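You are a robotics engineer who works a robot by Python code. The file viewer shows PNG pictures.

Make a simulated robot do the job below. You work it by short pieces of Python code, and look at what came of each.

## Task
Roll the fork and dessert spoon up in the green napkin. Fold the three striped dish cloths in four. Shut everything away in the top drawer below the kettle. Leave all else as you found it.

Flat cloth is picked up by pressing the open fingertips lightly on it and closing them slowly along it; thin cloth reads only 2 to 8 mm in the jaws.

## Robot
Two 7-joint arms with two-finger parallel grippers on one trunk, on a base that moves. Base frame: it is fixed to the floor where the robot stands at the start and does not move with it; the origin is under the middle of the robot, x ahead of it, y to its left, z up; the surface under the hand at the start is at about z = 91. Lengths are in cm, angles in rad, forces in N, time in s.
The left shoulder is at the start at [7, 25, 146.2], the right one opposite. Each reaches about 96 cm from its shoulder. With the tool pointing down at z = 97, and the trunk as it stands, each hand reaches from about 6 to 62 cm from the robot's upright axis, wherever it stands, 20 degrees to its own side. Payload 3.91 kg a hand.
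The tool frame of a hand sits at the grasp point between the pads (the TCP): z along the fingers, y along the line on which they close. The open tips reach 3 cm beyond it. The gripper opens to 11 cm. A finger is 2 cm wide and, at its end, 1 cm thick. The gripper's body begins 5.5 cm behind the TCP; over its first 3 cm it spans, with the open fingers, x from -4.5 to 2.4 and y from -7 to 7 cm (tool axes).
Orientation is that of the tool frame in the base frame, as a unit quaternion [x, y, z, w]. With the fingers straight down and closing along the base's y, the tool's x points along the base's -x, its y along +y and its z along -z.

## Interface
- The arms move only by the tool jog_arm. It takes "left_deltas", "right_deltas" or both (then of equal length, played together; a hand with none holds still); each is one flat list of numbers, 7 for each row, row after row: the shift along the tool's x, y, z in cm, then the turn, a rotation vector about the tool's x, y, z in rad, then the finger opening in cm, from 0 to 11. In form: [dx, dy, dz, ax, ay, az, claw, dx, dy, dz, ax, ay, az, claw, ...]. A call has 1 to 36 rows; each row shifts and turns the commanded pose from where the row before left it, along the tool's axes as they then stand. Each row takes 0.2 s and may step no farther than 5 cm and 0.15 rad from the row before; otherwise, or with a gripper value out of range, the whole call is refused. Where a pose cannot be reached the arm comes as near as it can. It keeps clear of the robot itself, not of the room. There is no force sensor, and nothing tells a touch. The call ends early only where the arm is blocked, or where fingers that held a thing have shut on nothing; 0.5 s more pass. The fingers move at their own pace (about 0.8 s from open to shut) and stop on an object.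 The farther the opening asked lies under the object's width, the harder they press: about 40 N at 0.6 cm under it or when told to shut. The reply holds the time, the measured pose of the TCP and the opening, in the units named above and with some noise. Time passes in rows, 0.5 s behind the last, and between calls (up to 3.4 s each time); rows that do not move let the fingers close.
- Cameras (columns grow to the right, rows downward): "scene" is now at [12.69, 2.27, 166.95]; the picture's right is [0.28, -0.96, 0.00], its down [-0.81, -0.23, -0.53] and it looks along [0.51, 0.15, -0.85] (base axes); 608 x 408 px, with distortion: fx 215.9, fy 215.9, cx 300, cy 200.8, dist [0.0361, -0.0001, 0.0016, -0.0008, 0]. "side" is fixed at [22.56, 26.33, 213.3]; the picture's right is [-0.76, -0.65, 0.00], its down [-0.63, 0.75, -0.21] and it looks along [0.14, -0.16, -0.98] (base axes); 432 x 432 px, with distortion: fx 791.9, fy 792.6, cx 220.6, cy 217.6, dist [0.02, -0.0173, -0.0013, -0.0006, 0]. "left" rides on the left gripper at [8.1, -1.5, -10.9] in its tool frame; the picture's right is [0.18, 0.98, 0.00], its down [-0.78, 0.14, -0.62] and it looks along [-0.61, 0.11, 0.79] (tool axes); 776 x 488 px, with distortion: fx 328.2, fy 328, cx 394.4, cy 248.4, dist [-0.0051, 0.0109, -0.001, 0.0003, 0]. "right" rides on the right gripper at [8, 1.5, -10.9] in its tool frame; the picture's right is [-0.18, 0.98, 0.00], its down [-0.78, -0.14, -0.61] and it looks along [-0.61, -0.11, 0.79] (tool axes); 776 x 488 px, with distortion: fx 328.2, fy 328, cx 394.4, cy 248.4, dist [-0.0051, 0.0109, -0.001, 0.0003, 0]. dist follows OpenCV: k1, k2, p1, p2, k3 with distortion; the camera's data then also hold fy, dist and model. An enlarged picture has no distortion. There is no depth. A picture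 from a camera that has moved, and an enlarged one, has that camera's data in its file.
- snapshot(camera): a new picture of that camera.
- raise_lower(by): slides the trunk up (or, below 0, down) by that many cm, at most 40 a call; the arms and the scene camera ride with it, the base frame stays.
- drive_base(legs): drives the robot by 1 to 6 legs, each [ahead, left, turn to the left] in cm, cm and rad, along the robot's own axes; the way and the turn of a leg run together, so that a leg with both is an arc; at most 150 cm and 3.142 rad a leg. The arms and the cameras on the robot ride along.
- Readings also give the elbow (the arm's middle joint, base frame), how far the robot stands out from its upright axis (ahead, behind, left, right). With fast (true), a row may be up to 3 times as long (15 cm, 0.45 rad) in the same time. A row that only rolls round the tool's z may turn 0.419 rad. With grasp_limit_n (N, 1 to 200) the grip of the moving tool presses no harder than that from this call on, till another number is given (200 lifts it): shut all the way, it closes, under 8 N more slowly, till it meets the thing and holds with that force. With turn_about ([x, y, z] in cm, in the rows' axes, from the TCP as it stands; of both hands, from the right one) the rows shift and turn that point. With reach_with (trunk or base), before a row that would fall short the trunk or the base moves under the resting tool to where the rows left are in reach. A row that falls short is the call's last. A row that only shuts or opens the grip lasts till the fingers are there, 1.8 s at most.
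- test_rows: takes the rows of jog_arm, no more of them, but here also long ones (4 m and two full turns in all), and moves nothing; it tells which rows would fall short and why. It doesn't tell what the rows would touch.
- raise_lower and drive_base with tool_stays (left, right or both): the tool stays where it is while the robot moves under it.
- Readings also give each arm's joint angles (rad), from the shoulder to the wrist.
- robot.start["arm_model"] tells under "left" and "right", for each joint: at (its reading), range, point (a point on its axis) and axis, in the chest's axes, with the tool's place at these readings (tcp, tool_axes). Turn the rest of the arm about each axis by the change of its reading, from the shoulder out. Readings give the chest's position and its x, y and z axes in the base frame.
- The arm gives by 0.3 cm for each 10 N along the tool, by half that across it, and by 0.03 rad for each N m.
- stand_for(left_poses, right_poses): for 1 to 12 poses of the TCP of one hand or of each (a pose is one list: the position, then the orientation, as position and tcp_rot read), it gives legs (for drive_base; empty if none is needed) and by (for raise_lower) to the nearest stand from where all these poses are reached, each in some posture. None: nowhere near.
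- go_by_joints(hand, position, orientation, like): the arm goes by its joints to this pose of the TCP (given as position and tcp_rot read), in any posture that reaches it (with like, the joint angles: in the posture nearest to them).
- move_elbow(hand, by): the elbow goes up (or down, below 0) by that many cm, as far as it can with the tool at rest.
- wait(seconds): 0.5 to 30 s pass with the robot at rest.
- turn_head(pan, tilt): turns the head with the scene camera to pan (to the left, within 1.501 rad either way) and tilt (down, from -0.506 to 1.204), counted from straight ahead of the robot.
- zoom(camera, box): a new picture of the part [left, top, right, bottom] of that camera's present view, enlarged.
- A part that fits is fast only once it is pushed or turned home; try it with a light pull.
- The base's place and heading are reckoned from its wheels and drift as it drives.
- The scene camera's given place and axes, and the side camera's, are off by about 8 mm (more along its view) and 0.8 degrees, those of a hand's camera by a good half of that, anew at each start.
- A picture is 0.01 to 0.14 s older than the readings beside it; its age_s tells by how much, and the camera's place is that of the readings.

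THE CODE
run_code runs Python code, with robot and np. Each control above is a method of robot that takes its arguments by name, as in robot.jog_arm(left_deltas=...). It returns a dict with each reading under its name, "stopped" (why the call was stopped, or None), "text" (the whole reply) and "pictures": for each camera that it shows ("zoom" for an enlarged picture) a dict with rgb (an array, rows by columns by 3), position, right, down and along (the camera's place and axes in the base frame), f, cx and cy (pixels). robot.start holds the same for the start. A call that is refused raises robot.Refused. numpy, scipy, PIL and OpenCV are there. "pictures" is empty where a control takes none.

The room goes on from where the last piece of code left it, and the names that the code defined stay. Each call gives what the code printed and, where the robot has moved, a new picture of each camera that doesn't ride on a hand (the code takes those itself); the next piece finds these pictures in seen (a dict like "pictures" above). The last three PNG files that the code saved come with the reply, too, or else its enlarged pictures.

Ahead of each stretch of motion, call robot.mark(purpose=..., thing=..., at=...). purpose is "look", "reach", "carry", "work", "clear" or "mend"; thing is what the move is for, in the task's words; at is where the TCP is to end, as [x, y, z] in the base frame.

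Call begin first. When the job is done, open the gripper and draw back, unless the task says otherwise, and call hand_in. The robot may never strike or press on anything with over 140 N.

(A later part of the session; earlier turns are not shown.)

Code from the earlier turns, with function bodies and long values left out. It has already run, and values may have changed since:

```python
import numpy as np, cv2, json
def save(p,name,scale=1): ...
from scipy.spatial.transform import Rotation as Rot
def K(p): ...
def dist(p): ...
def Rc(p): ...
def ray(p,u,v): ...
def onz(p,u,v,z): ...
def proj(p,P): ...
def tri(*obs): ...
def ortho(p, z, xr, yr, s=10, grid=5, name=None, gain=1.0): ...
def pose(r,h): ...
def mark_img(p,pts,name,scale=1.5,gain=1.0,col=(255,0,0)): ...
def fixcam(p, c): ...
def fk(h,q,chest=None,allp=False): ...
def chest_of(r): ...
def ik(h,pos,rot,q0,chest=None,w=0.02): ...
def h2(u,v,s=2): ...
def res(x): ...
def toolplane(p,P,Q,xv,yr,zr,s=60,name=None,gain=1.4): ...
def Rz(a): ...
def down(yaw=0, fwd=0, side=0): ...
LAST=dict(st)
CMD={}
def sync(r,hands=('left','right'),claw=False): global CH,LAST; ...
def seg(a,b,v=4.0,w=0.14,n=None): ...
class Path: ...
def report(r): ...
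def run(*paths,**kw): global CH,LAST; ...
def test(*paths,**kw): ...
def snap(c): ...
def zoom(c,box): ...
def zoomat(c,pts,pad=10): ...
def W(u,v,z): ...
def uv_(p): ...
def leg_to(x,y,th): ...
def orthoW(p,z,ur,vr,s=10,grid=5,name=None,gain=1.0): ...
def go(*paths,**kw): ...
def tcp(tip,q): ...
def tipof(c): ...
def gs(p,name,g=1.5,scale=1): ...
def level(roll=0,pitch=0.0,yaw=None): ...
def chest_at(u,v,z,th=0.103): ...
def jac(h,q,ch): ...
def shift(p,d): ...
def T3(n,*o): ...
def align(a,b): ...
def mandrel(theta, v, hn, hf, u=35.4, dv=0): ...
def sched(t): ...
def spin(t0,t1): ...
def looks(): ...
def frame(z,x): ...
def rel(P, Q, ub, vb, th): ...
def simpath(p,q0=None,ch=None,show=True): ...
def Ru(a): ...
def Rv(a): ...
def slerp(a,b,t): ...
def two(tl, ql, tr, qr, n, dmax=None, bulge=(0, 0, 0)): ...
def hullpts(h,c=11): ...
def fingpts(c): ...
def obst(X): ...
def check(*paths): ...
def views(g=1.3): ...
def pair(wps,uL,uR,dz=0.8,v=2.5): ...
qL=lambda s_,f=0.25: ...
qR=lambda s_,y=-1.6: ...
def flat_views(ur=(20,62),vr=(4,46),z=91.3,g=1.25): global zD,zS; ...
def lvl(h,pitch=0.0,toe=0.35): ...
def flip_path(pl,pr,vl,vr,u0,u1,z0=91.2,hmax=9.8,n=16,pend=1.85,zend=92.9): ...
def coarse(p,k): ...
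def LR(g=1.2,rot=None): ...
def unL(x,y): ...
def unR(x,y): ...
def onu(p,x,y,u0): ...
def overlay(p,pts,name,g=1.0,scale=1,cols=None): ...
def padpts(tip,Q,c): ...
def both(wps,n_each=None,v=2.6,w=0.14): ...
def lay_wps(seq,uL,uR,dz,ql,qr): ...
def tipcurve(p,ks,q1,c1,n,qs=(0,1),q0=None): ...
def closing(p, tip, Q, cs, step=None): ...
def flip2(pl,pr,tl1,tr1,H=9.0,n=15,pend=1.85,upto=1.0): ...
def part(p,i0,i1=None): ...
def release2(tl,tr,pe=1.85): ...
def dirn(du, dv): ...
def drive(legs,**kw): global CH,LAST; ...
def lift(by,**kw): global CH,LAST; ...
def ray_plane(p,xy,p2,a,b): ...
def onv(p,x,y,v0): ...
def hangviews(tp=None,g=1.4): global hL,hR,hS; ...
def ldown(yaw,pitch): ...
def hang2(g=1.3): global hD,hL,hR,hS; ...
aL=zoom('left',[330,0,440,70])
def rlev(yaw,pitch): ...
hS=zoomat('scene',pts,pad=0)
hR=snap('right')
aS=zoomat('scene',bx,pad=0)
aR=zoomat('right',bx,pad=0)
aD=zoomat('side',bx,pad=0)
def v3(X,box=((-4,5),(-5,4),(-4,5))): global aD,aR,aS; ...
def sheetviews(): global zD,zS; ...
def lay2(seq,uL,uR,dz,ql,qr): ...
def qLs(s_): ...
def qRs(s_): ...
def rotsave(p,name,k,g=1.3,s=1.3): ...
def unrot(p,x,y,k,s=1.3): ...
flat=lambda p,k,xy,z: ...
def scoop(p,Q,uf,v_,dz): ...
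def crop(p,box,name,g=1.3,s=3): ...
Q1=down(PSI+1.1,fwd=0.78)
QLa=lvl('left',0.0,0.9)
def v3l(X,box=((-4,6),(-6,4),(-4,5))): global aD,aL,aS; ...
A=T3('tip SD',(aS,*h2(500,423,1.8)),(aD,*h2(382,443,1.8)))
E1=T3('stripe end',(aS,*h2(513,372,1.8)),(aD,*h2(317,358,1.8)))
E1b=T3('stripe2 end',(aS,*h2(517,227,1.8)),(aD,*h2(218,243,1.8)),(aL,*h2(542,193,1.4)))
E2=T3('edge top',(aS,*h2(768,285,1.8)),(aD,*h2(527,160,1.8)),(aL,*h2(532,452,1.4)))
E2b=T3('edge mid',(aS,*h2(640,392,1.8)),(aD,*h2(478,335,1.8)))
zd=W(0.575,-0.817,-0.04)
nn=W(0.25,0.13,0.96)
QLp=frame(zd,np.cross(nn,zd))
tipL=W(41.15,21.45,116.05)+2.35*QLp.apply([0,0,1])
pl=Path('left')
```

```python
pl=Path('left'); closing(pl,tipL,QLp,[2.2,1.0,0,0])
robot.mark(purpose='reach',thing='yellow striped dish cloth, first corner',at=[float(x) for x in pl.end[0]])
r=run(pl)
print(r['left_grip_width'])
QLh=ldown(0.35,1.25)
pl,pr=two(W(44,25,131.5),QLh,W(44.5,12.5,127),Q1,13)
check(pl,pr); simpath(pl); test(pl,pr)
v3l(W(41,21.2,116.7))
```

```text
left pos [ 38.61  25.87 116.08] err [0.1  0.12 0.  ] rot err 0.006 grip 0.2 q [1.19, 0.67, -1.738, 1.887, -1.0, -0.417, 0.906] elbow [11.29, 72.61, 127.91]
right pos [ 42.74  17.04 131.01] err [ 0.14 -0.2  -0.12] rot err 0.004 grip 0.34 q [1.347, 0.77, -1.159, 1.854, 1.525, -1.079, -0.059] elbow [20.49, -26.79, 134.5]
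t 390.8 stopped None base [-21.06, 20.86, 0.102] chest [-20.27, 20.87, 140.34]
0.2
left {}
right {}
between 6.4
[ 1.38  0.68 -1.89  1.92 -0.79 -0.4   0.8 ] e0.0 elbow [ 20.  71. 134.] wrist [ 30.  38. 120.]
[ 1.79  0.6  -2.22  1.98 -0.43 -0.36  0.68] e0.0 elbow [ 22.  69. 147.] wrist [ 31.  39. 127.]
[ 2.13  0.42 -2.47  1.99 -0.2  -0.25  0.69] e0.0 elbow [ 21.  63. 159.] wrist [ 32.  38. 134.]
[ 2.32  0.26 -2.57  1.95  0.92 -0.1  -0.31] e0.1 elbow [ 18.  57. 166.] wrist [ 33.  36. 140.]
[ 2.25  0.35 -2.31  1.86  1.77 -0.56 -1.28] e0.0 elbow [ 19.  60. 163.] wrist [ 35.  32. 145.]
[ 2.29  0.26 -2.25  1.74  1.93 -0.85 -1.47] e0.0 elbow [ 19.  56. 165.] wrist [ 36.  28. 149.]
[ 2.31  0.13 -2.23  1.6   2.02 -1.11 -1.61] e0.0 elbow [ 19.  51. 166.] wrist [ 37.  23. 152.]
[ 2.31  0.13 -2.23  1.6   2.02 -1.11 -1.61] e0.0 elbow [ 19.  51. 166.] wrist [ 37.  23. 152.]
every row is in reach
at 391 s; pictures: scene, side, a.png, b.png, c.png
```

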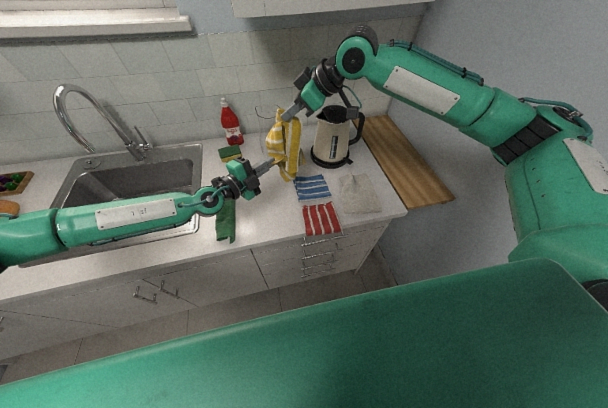

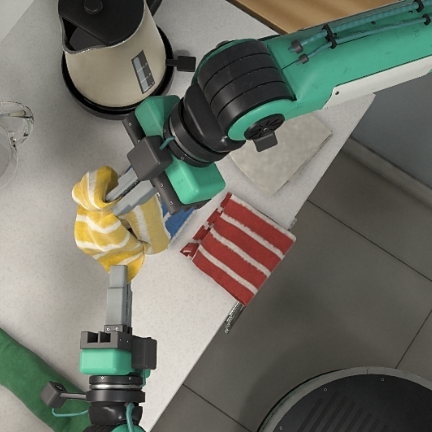

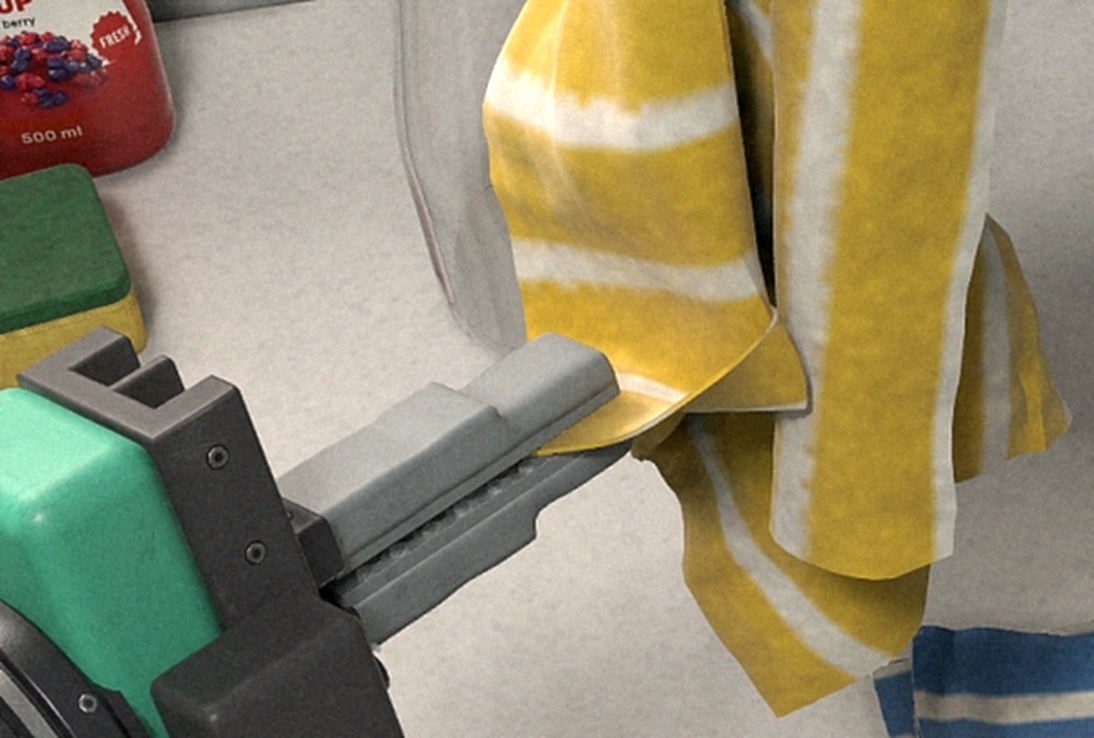

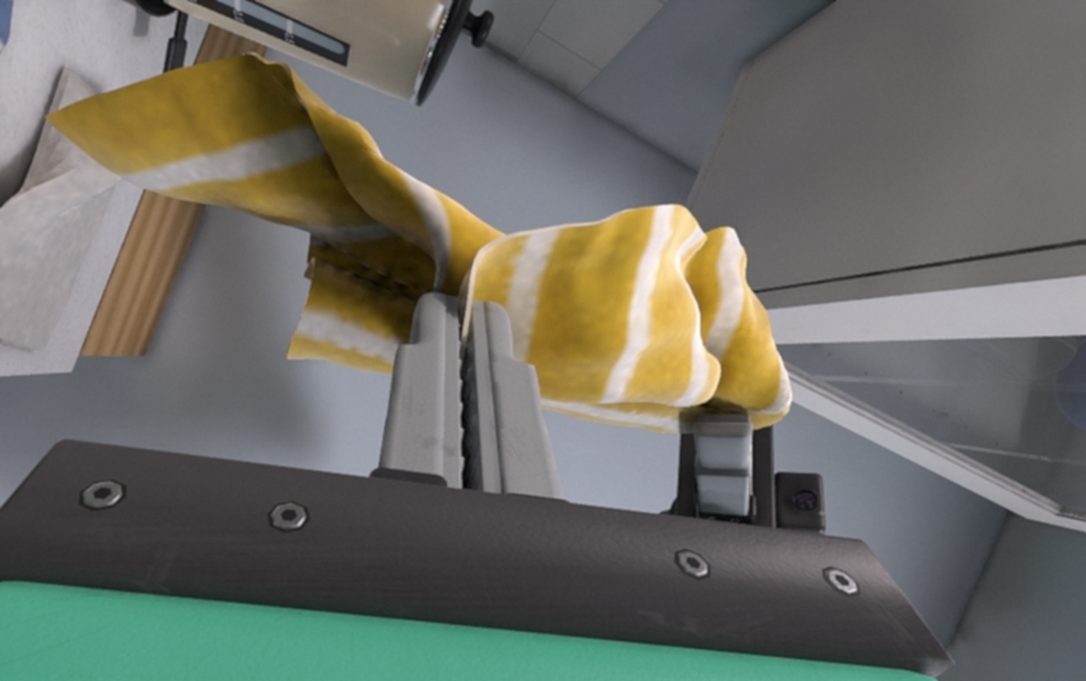

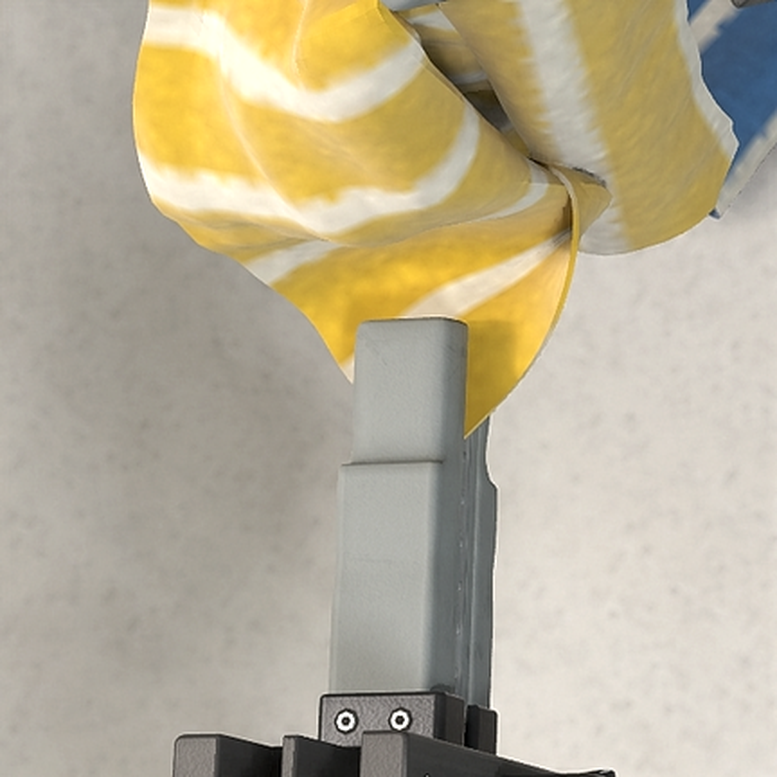

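```python
QLh=ldown(0.2,1.05)
pl,pr=two(W(44,25,131.5),QLh,W(44.5,12.5,127),Q1,12)
check(pl,pr); simpath(pl)
robot.mark(purpose='work',thing='yellow striped dish cloth, lift by its corner',at=[float(x) for x in pl.end[0]])
r=go(pl,pr)
if not r['stopped']:
    t=tipof(CMD['right']); zb=-Q1.apply([0,0,1])
    pr=Path('right')
    for d,c in[(0.12,1.5),(0.5,3.0),(2.2,4.0),(4.5,4.0)]: pr.to(tcp(t+zb*d,Q1),Q1,c,n=1)
    QRp=rlev(0.8,0.35)
    tipcurve(pr,[t+zb*4.5,W(39,6,126),W(34.5,10,112)],QRp,4,9)
    check(pr,Path('left').hold(1)); simpath(pr)
    robot.mark(purpose='reach',thing='yellow striped dish cloth, second corner',at=[float(x) for x in pr.end[0]])
    r=go(pr)
    robot.wait(seconds=2.0)
hang2()
```

```text
left {}
right {}
between 6.5
[ 1.39  0.67 -1.91  1.93 -0.78 -0.41  0.78] e0.0 elbow [ 20.  71. 134.] wrist [ 30.  38. 120.]
[ 1.82  0.58 -2.25  2.   -0.41 -0.4   0.62] e0.0 elbow [ 22.  68. 148.] wrist [ 31.  39. 127.]
[ 2.17  0.38 -2.51  2.01 -0.16 -0.32  0.59] e0.0 elbow [ 20.  61. 160.] wrist [ 31.  37. 134.]
[ 2.36  0.23 -2.57  1.99  0.73 -0.2  -0.22] e0.0 elbow [ 17.  56. 167.] wrist [ 32.  35. 140.]
[ 2.42  0.19 -2.48  1.91  1.64 -0.43 -1.18] e0.0 elbow [ 16.  54. 169.] wrist [ 32.  30. 146.]
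[ 2.44  0.11 -2.4   1.81  1.84 -0.73 -1.46] e0.0 elbow [ 15.  51. 170.] wrist [ 33.  26. 149.]
[ 2.45  0.05 -2.38  1.75  1.89 -0.86 -1.55] e0.0 elbow [ 15.  48. 170.] wrist [ 33.  23. 151.]
left pos [ 40.06  28.59 134.1 ] err [ 0.06 -0.04 -0.  ] rot err 0.005 grip 0.2 q [2.356, 0.141, -2.241, 1.763, 1.749, -1.016, -1.497] elbow [12.09, 53.39, 167.59]
right pos [ 42.45  14.49 128.99] err [ 0.11 -0.21 -0.14] rot err 0.004 grip 0.34 q [1.311, 0.834, -1.168, 1.88, 1.539, -1.042, -0.108] elbow [18.8, -28.89, 133.9]
t 394.8 stopped None base [-21.06, 20.86, 0.102] chest [-20.29, 20.76, 140.37]
right {}
left {}
between 6.5
[ 1.31  0.82 -1.17  1.87  1.54 -1.05 -0.11] e0.0 elbow [ 16. -30. 134.] wrist [ 37.  -1. 143.]
[ 1.33  0.86 -1.15  1.89  1.58 -1.07 -0.12] e0.0 elbow [ 16. -31. 134.] wrist [ 37.  -3. 144.]
[ 1.29  0.98 -1.12  1.99  1.59 -1.   -0.12] e0.0 elbow [ 12. -35. 134.] wrist [ 34.  -6. 144.]
[ 1.16  1.11 -1.12  2.12  1.48 -0.8  -0.06] e0.0 elbow [  7. -38. 133.] wrist [ 29.  -9. 139.]
[ 1.01  1.17 -1.14  2.21  1.24 -0.6   0.1 ] e0.0 elbow [  4. -39. 132.] wrist [ 26.  -9. 133.]
[ 0.76  1.15 -1.07  2.25  0.84 -0.47  0.35] e0.0 elbow [  2. -38. 128.] wrist [ 22.  -8. 127.]
[ 0.42  1.   -0.89  2.22  0.44 -0.43  0.52] e0.0 elbow [ -1. -35. 120.] wrist [ 20.  -5. 120.]
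[ 0.42  1.   -0.89  2.22  0.44 -0.43  0.52] e0.0 elbow [ -1. -35. 120.] wrist [ 20.  -5. 120.]
left pos [ 40.09  28.61 134.08] err [ 0.09 -0.02 -0.02] rot err 0.005 grip 0.2 q [2.353, 0.141, -2.243, 1.759, 1.747, -1.014, -1.499] elbow [12.21, 53.39, 167.61]
right pos [ 31.66  10.83 112.87] err [ 0.03 -0.2  -0.16] rot err 0.008 grip 3.97 q [0.443, 1.026, -0.934, 2.225, 0.372, -0.408, 0.604] elbow [2.39, -35.5, 121.0]
t 398.1 stopped None base [-21.06, 20.86, 0.102] chest [-20.34, 20.72, 140.39]
at 401 s; pictures: scene, side, a.png, b.png, c.png
```

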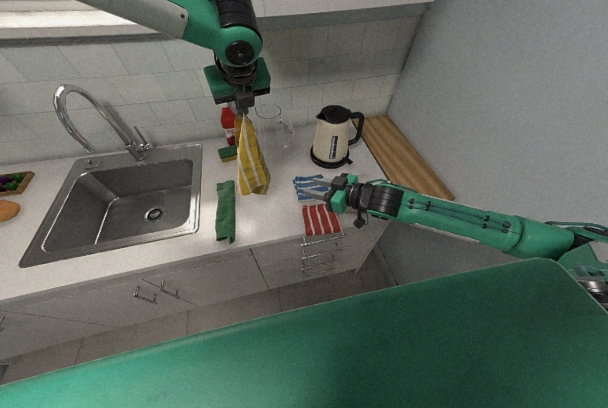

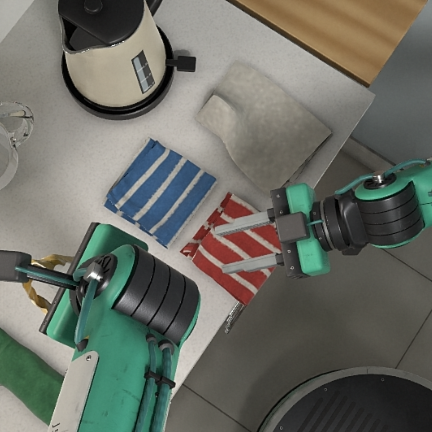

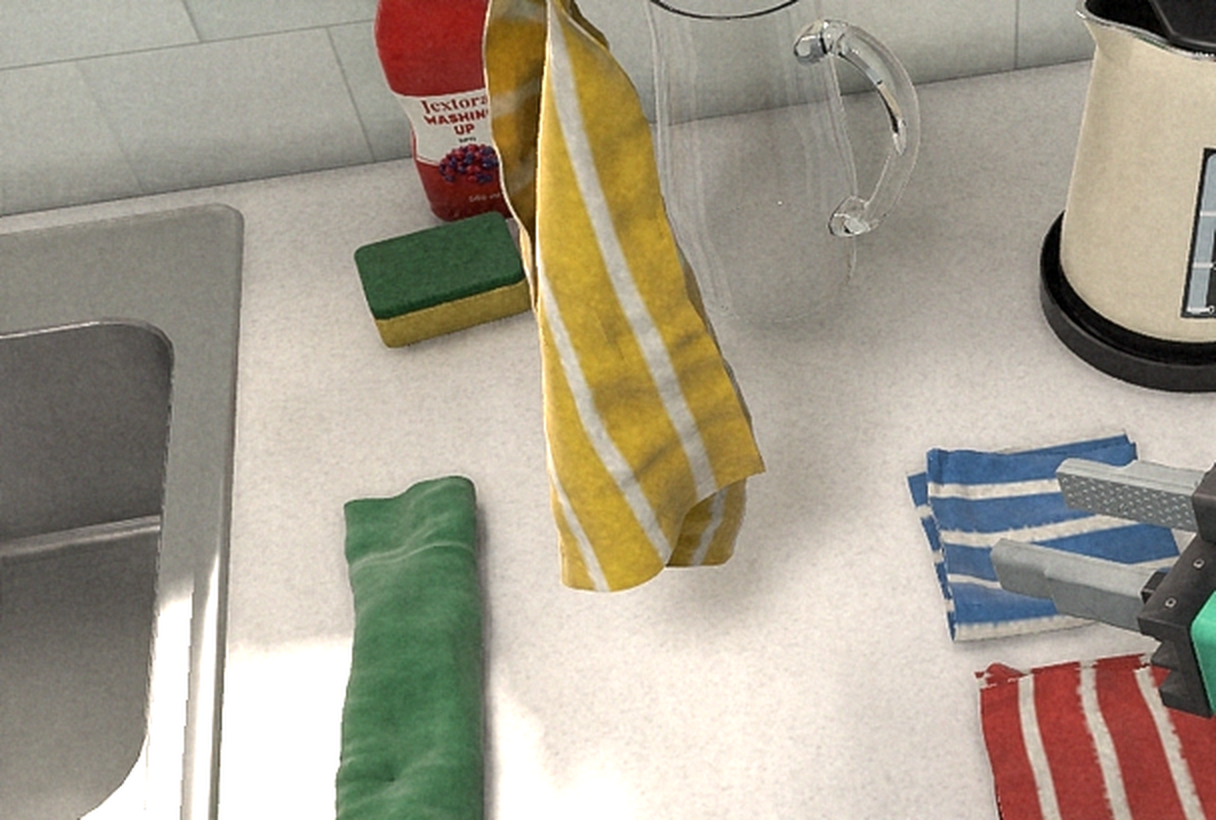

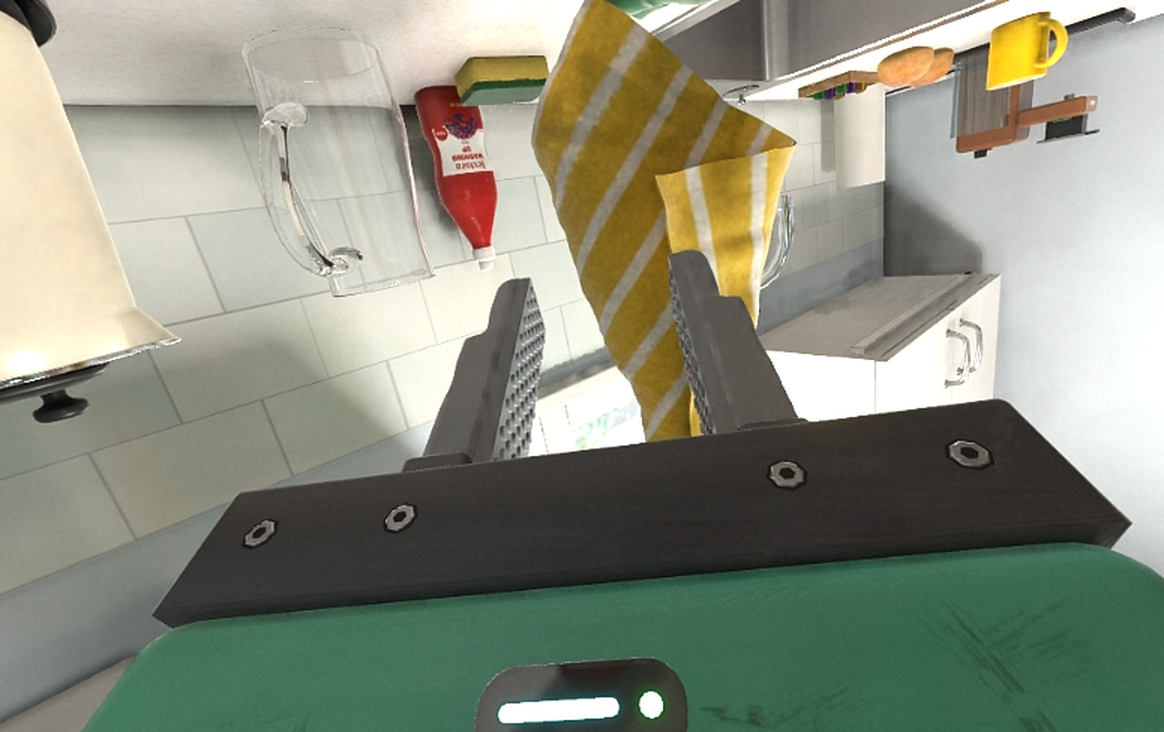

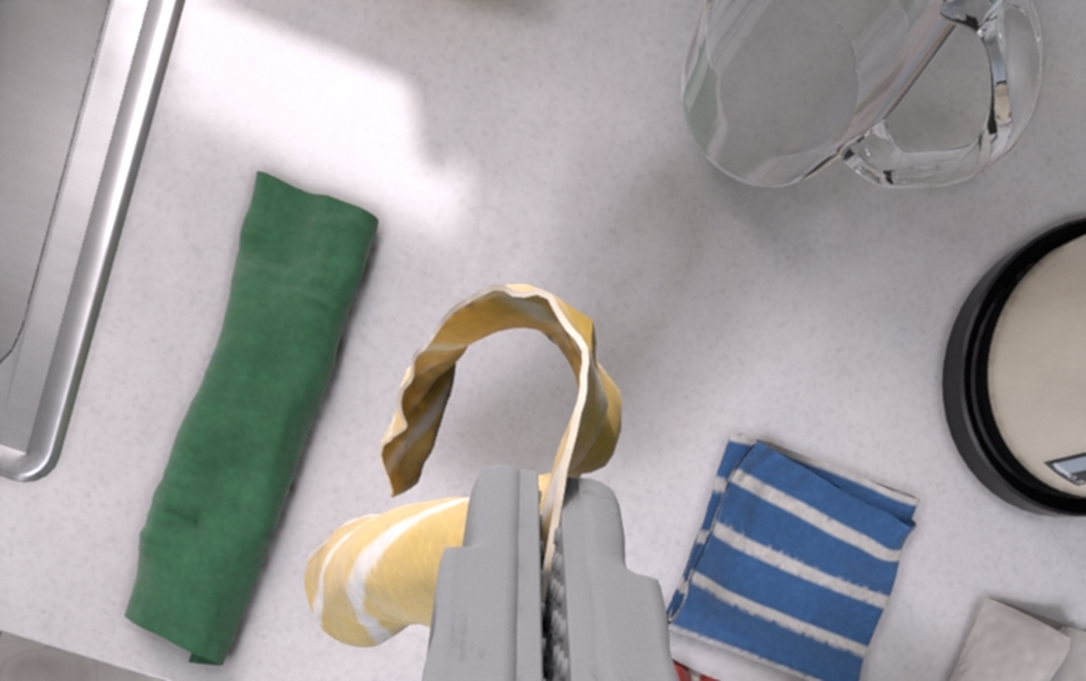

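```python
C=T3('C',(hS,*h2(765,470,2)),(hR,*h2(655,176,1.5)))
def v2(X,box=((-4,5),(-4,8),(-6,6)),cam='right'):
    global aS,aR
    bx=[X+W(a,b,c) for a in box[0] for b in box[1] for c in box[2]]
    aS=zoomat('scene',bx,pad=0); gs(aS,'a.png',1.3,1.8)
    aR=zoomat(cam,bx,pad=0); gs(aR,'b.png',1.3,1.4)
v2(C)
```

```text
C [ 41.5  20.4 108.5] [0.41, 0.41]
at 405 s; pictures: a.png, b.png
```

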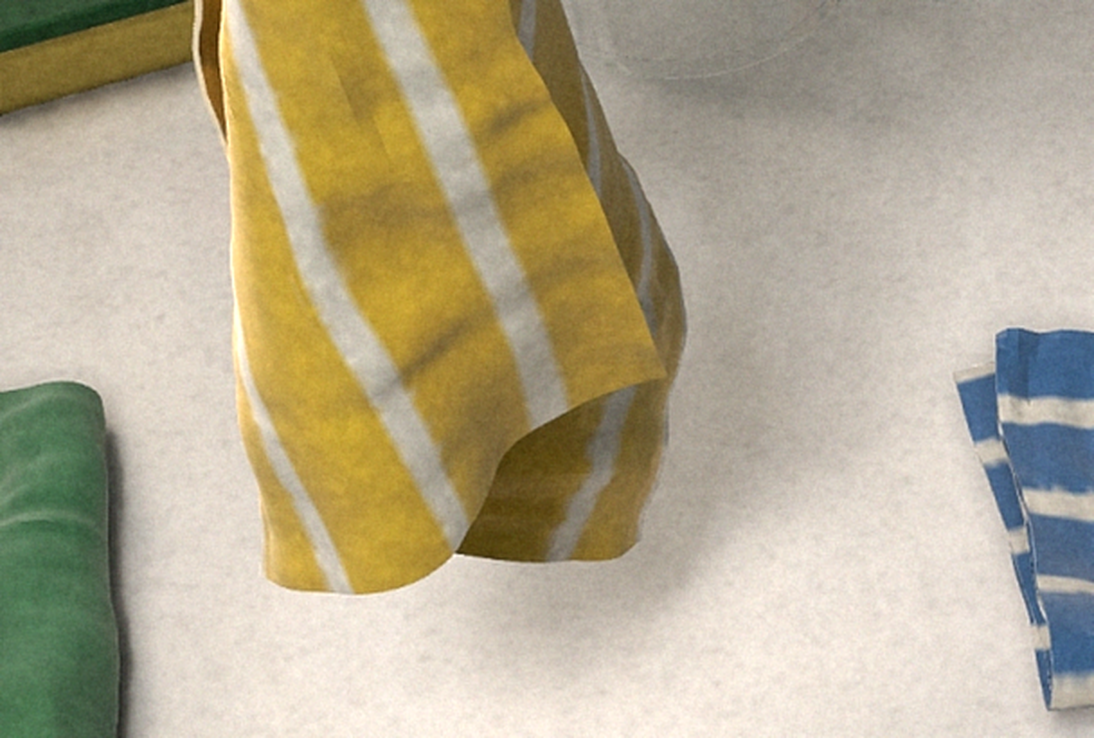

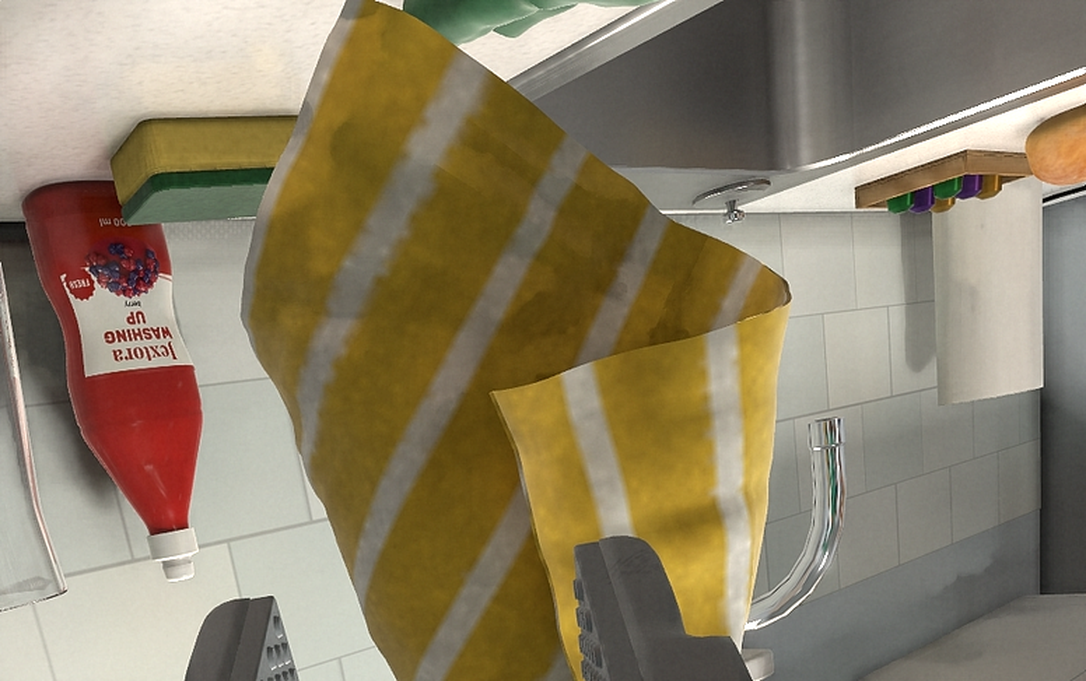

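```python
C=T3('C',(aS,*h2(667,376,1.8)),(aR,*h2(490,391,1.4)))
S1=T3('stripe1 end',(aS,*h2(548,420,1.8)),(aR,*h2(576,367,1.4)))
S2=T3('stripe2 end',(aS,*h2(461,538,1.8)),(aR,*h2(722,327,1.4)))
# upper edge: intersect a scene ray with points along the edge in the right picture
best=[]
for sp in [(625,275),(575,145)]:
    bb=None
    for (x0,y0),(x1,y1) in zip([(490,391),(518,455),(535,540),(555,610)],[(518,455),(535,540),(555,610),(575,680)]):
        for t in np.linspace(0,1,15):
            X,e=tri((aS,*h2(*sp,1.8)),(aR,*h2(x0+(x1-x0)*t,y0+(y1-y0)*t,1.4)))
            if bb is None or e[0]<bb[1]: bb=(X,e[0],(x0+(x1-x0)*t,y0+(y1-y0)*t))
    print(uv_(bb[0]).round(1),bb[1:])
# check the two cameras against the right fingertips
gs(hS,'c.png',1.3,1); overlay(hS,padpts(tipof(CMD['right']),CMD['right'][1],4),'c.png',1.3,2)
```

```text
C [ 42.4  20.3 108.2] [0.26, 0.26]
stripe1 end [ 41.9  23.  107.9] [0.27, 0.27]
stripe2 end [ 39.1  25.3 107.7] [0.22, 0.22]
[ 42.7  21.  111. ] (0.02, (np.float64(526.5), np.float64(497.5)))
[ 42.4  21.5 115.2] (0.0, (np.float64(567.8571428571429), np.float64(655.0)))
at 405 s; pictures: c.png
```

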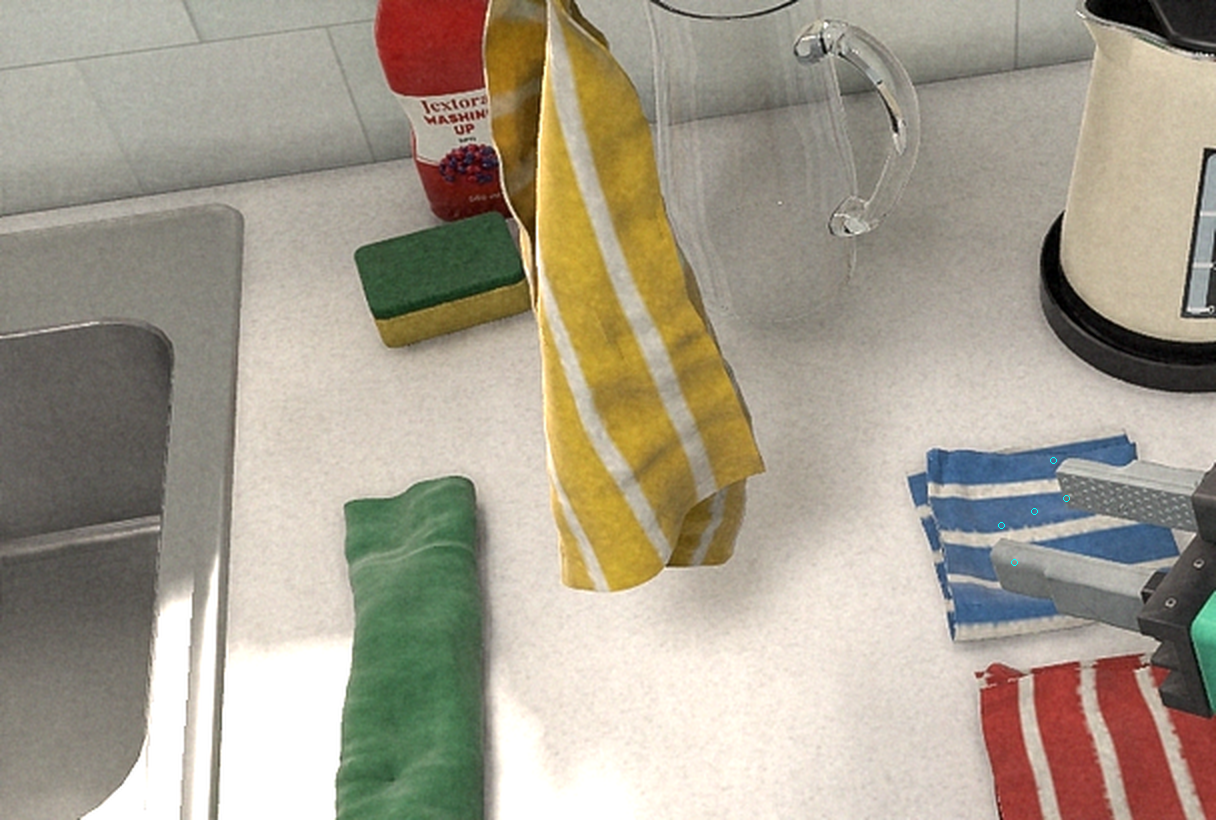

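```python
QRq=rlev(1.62,-0.25)
tipR=W(42.0,22.3,109.6); zq=QRq.apply([0,0,1])
pr=Path('right'); tipcurve(pr,[tipof(CMD['right']),W(40.2,13.0,109.3),tipR-5*zq],QRq,4,8)
check(pr,Path('left').hold(1)); simpath(pr)
print('lowest',min((P+Q.apply(hullpts('right')))[:,2].min() for P,Q,c in pr.L))
robot.mark(purpose='reach',thing='yellow striped dish cloth, second corner',at=[float(x) for x in tcp(tipR,QRq)])
r=go(pr)
v2(C,box=((-4,5),(-5,7),(-5,6)))
```

```text
right {'counter': 3.1, 'bag': 2.4}
left {}
between 24.2
[ 0.61  1.04 -1.12  2.1   0.48 -0.18  0.54] e0.0 elbow [  2. -36. 123.] wrist [ 23.  -6. 117.]
[ 0.81  1.04 -1.36  1.98  0.47  0.06  0.6 ] e0.0 elbow [  5. -36. 125.] wrist [ 26.  -7. 115.]
[ 0.92  0.99 -1.5   1.86  0.4   0.27  0.69] e0.0 elbow [  7. -35. 126.] wrist [ 29.  -8. 113.]
[ 0.97  0.93 -1.57  1.73  0.35  0.47  0.76] e0.0 elbow [  9. -33. 126.] wrist [ 32.  -8. 111.]
[ 0.99  0.86 -1.6   1.6   0.31  0.65  0.8 ] e0.0 elbow [ 12. -32. 125.] wrist [ 35.  -8. 109.]
[ 1.    0.78 -1.61  1.46  0.28  0.83  0.82] e0.0 elbow [ 14. -29. 124.] wrist [ 38.  -7. 107.]
[ 1.    0.68 -1.62  1.32  0.26  1.    0.84] e0.0 elbow [ 16. -26. 123.] wrist [ 41.  -6. 105.]
[ 1.    0.58 -1.62  1.17  0.24  1.18  0.86] e0.0 elbow [ 17. -23. 122.] wrist [ 43.  -4. 103.]
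[ 1.    0.58 -1.62  1.17  0.24  1.18  0.86] e0.0 elbow [ 17. -23. 122.] wrist [ 43.  -4. 103.]
lowest 94.13197484399143
left pos [ 39.98  28.56 134.15] err [-0.02 -0.07  0.05] rot err 0.005 grip 0.2 q [2.356, 0.141, -2.241, 1.765, 1.747, -1.014, -1.496] elbow [12.09, 53.39, 167.69]
right pos [ 40.81  18.34 107.52] err [ 0.   -0.17 -0.1 ] rot err 0.004 grip 3.97 q [1.07, 0.586, -1.758, 1.183, 0.358, 1.196, 0.784] elbow [20.48, -20.77, 123.59]
t 407.0 stopped None base [-21.06, 20.86, 0.102] chest [-20.3, 20.74, 140.38]
at 408 s; pictures: scene, side, a.png, b.png
```

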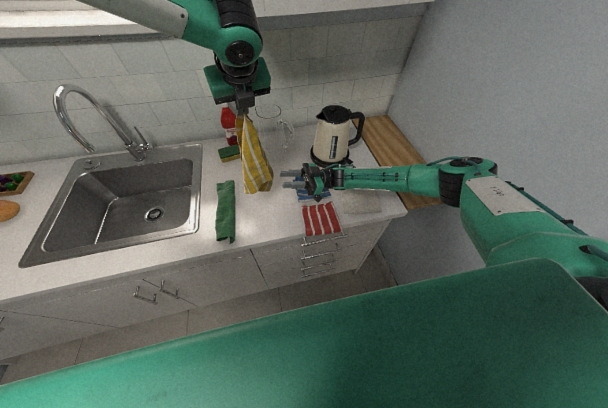

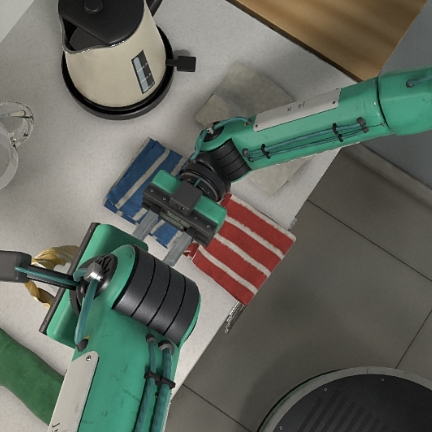

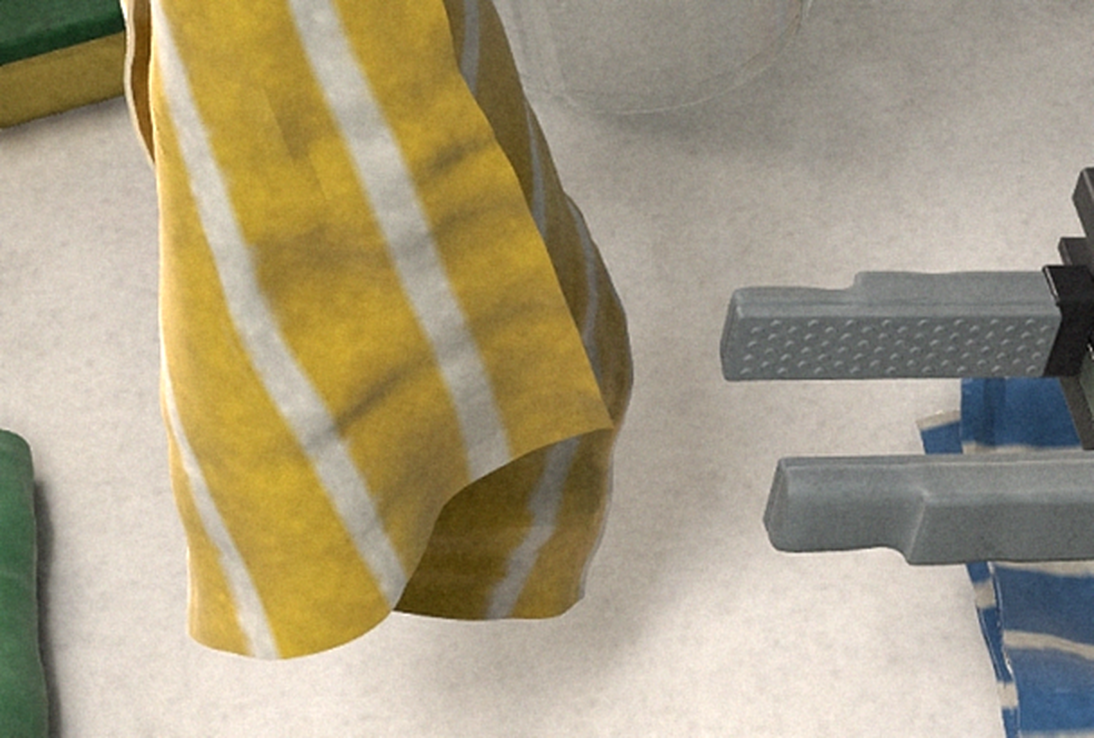

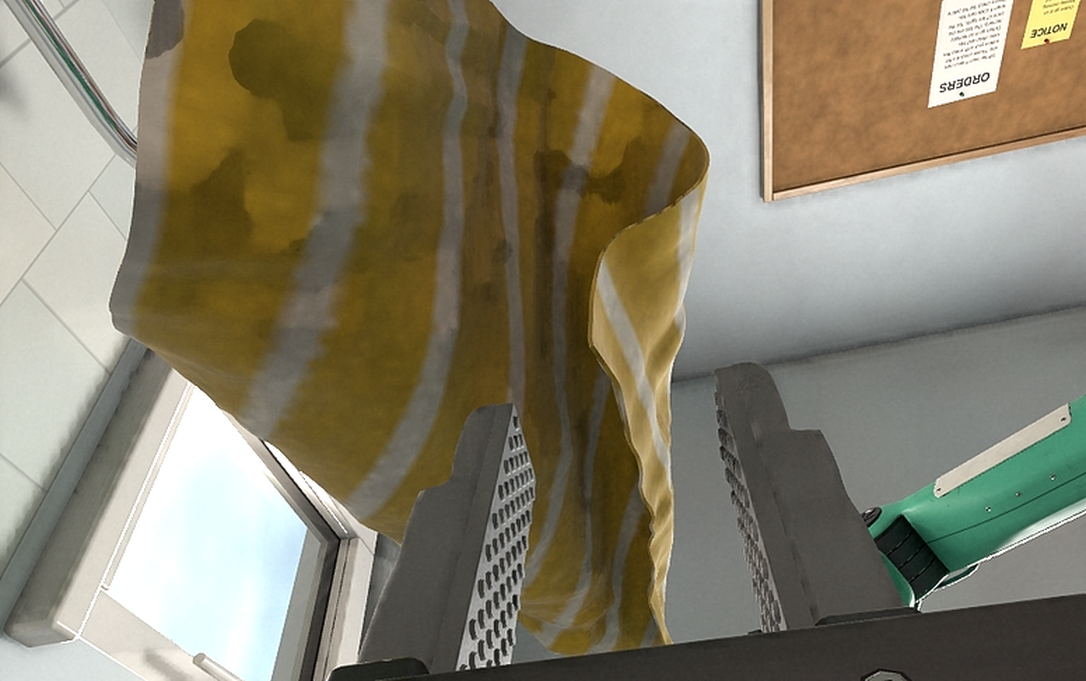

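```python
C=T3('C',(aS,*h2(613,428,1.8)),(aR,*h2(589,342,1.4)))
S1=T3('S1',(aS,*h2(490,470,1.8)),(aR,*h2(601,265,1.4)))
# finger corner (far finger, lower pad corner at the tip) in both pictures
F=T3('far pad low corner',(aS,*h2(727,379,1.8)),(aR,*h2(513,403,1.4)))
tm=np.array(LAST['right_position'])+Rot.from_quat(LAST['right_tcp_rot']).apply([0,0,3]); Qm=Rot.from_quat(LAST['right_tcp_rot'])
for n,X in(('C',C),('S1',S1),('F',F)): print(n,Qm.inv().apply(X-tm).round(2))
```

```text
C [ 42.5  20.4 108. ] [0.27, 0.27]
S1 [ 42.   23.2 107.8] [0.23, 0.23]
far pad low corner [ 44.2  17.8 107.1] [0.25, 0.25]
C [ 1.06 -0.44  2.96]
S1 [ 1.89 -0.02  5.6 ]
F [ 1.23 -1.95  0.08]
at 408 s; pictures: none, as the robot has not moved
```

```python
tipR=tipof(CMD['right'])+QRq.apply([0.03,-0.2,5.2])
pr=Path('right').to(tcp(tipR,QRq),QRq,3.4,n=3); closing(pr,tipR,QRq,[2.2,1.0,0,0])
r=go(pr)
v2(C,box=((-4,5),(-5,7),(-5,6)))
QLf2=ldown(0,1.22); QRn2=rlev(0,0.4)
pl,pr=two(W(52.9,32.5,120.5),QLf2,W(30.1,32.5,120.5),QRn2,16,dmax=1.2,bulge=(0,0,1.0))
print(np.linalg.norm(tipof(CMD['left'])-tipof(CMD['right'])))
check(pl,pr); simpath(pl); simpath(pr); test(pl,pr)
```

```text
left pos [ 40.04  28.65 134.12] err [0.04 0.02 0.02] rot err 0.007 grip 0.2 q [2.356, 0.141, -2.241, 1.763, 1.749, -1.016, -1.497] elbow [12.1, 53.4, 167.59]
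right pos [ 40.35  23.38 108.69] err [ 0.07 -0.15 -0.19] rot err 0.005 grip 0.19 q [1.086, 0.525, -1.754, 1.215, 0.386, 1.108, 0.77] elbow [21.6, -18.49, 123.4]
t 410.9 stopped None base [-21.06, 20.86, 0.102] chest [-20.25, 20.81, 140.32]
22.095000250166052
left {'cupb': 7.9}
right {'counter': 5.3, 'bag': 5.3}
between 19.3
[ 2.33  0.16 -2.25  1.73  1.75 -1.01 -1.56] e0.0 elbow [ 18.  52. 167.] wrist [ 34.  23. 151.]
[ 2.29  0.2  -2.25  1.67  1.77 -1.   -1.69] e0.0 elbow [ 19.  54. 165.] wrist [ 37.  25. 150.]
[ 2.23  0.23 -2.25  1.61  1.78 -0.99 -1.8 ] e0.0 elbow [ 20.  55. 163.] wrist [ 40.  27. 149.]
[ 2.17  0.25 -2.26  1.56  1.79 -0.97 -1.9 ] e0.0 elbow [ 21.  56. 161.] wrist [ 42.  29. 147.]
[ 2.11  0.27 -2.27  1.53  1.79 -0.94 -1.98] e0.0 elbow [ 22.  57. 159.] wrist [ 44.  31. 145.]
[ 2.05  0.29 -2.28  1.5   1.78 -0.91 -2.05] e0.0 elbow [ 23.  58. 157.] wrist [ 45.  33. 141.]
[ 2.05  0.29 -2.28  1.5   1.78 -0.91 -2.05] e0.0 elbow [ 23.  58. 157.] wrist [ 45.  33. 141.]
[ 1.07  0.58 -1.73  1.36  0.44  0.92  0.71] e0.0 elbow [ 19. -23. 123.] wrist [ 40.   2. 105.]
[ 0.85  0.7  -1.45  1.75  0.64  0.36  0.42] e0.0 elbow [ 13. -27. 119.] wrist [ 30.   4. 110.]
[ 0.3   0.49 -0.83  2.03  0.4  -0.3   0.31] e0.0 elbow [  1. -20. 106.] wrist [ 22.   9. 114.]
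[ 0.08  0.15 -0.7   2.2  -0.07 -0.76  0.35] e0.0 elbow [ -7.  -7. 101.] wrist [ 15.  16. 119.]
[-0.02 -0.17 -0.78  2.21 -0.57 -1.07  0.37] e0.0 elbow [-11.   6. 101.] wrist [ 11.  24. 124.]
[-0.01 -0.4  -0.91  2.08 -1.01 -1.34  0.47] e0.0 elbow [-11.  15. 104.] wrist [ 10.  33. 129.]
[-0.01 -0.4  -0.91  2.08 -1.01 -1.34  0.47] e0.0 elbow [-11.  15. 104.] wrist [ 10.  33. 129.]
every row is in reach
at 411 s; pictures: scene, side, a.png, b.png
```

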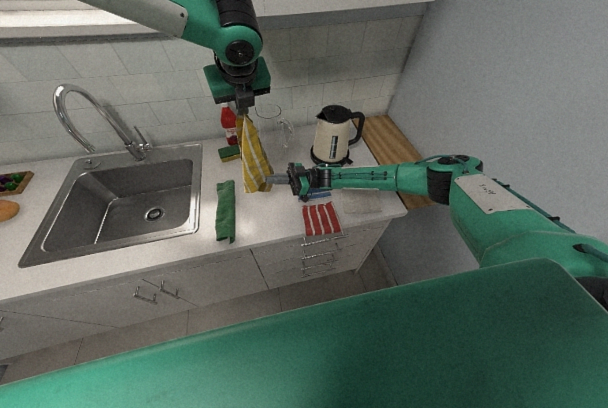

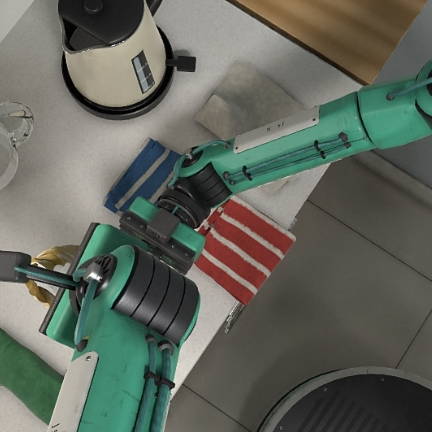

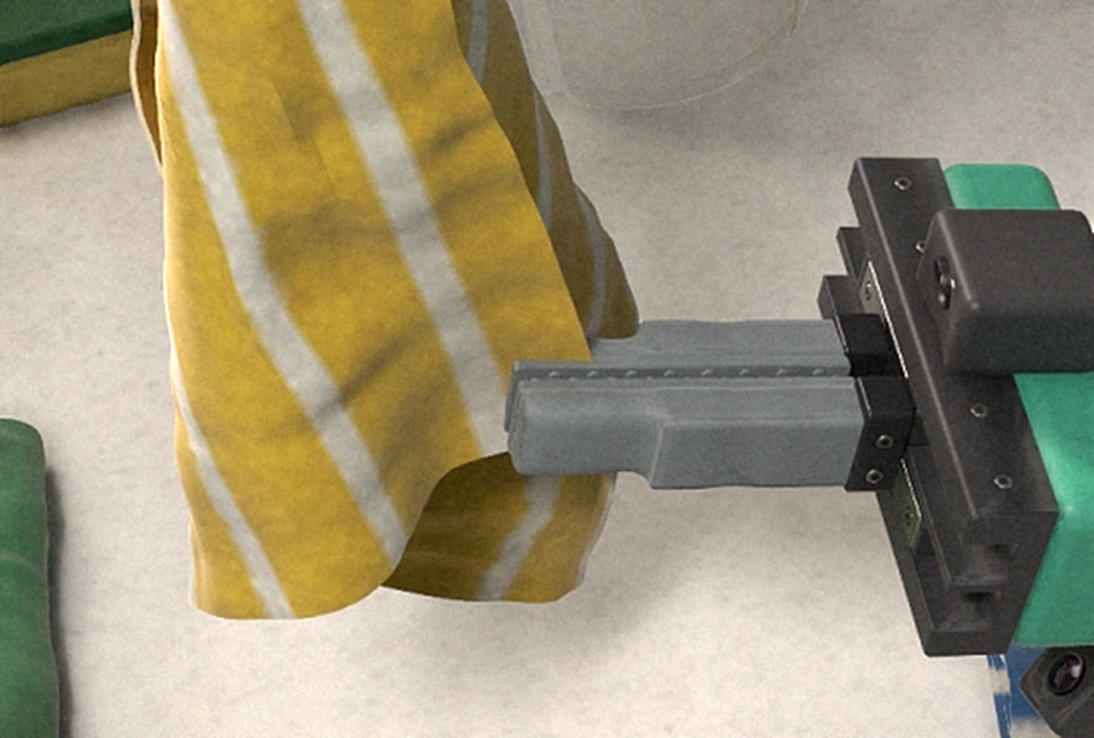

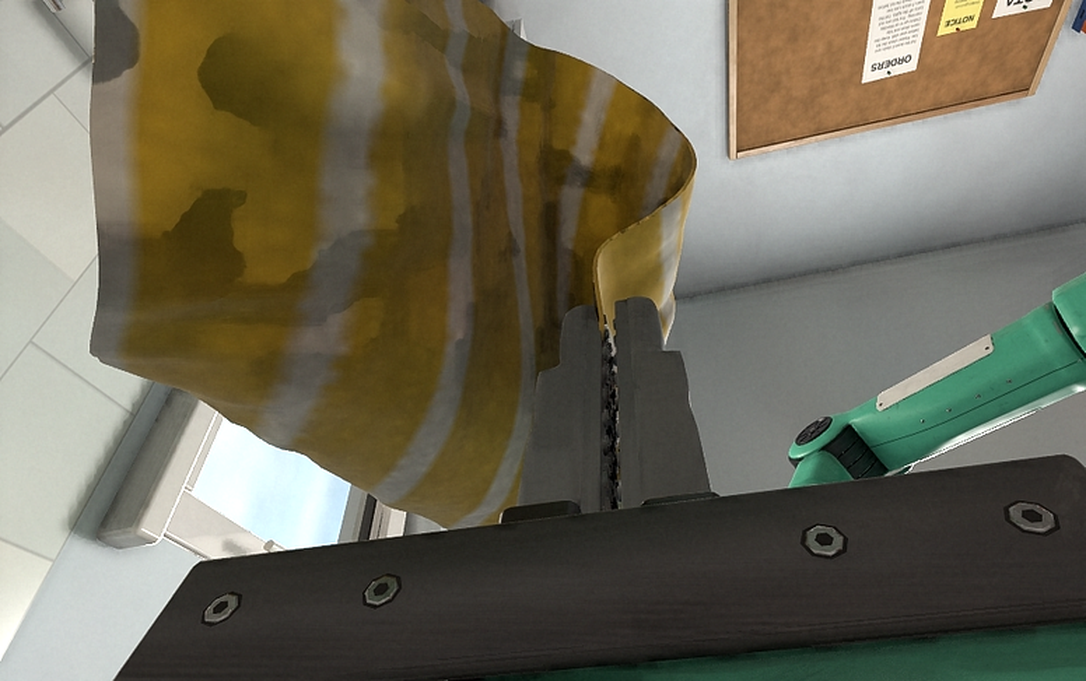

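```python
pl,pr=two(W(52.7,32.5,119.5),QLf2,W(30.1,32.5,119.5),QRn2,16,dmax=1.2,bulge=(0,0,1.5))
robot.mark(purpose='work',thing='yellow striped dish cloth, spread out',at=[float(x) for x in pr.end[0]])
r=go(pl,pr)
if not r['stopped']: robot.wait(seconds=1.0)
sheetviews()
```

```text
left pos [ 48.24  37.58 122.3 ] err [-0.11  0.33 -0.02] rot err 0.006 grip 0.2 q [1.983, 0.337, -2.192, 1.525, 1.667, -0.979, -2.0] elbow [17.9, 61.5, 154.7]
right pos [ 24.2   35.12 120.64] err [ 0.07  0.17 -0.03] rot err 0.006 grip 0.19 q [0.365, -0.141, -1.115, 2.079, -0.778, -1.71, 0.801] elbow [2.7, 5.5, 104.01]
t 415.6 stopped None base [-21.06, 20.86, 0.102] chest [-20.35, 21.06, 140.41]
at 418 s; pictures: scene, side, LR.png, a.png, b.png
```

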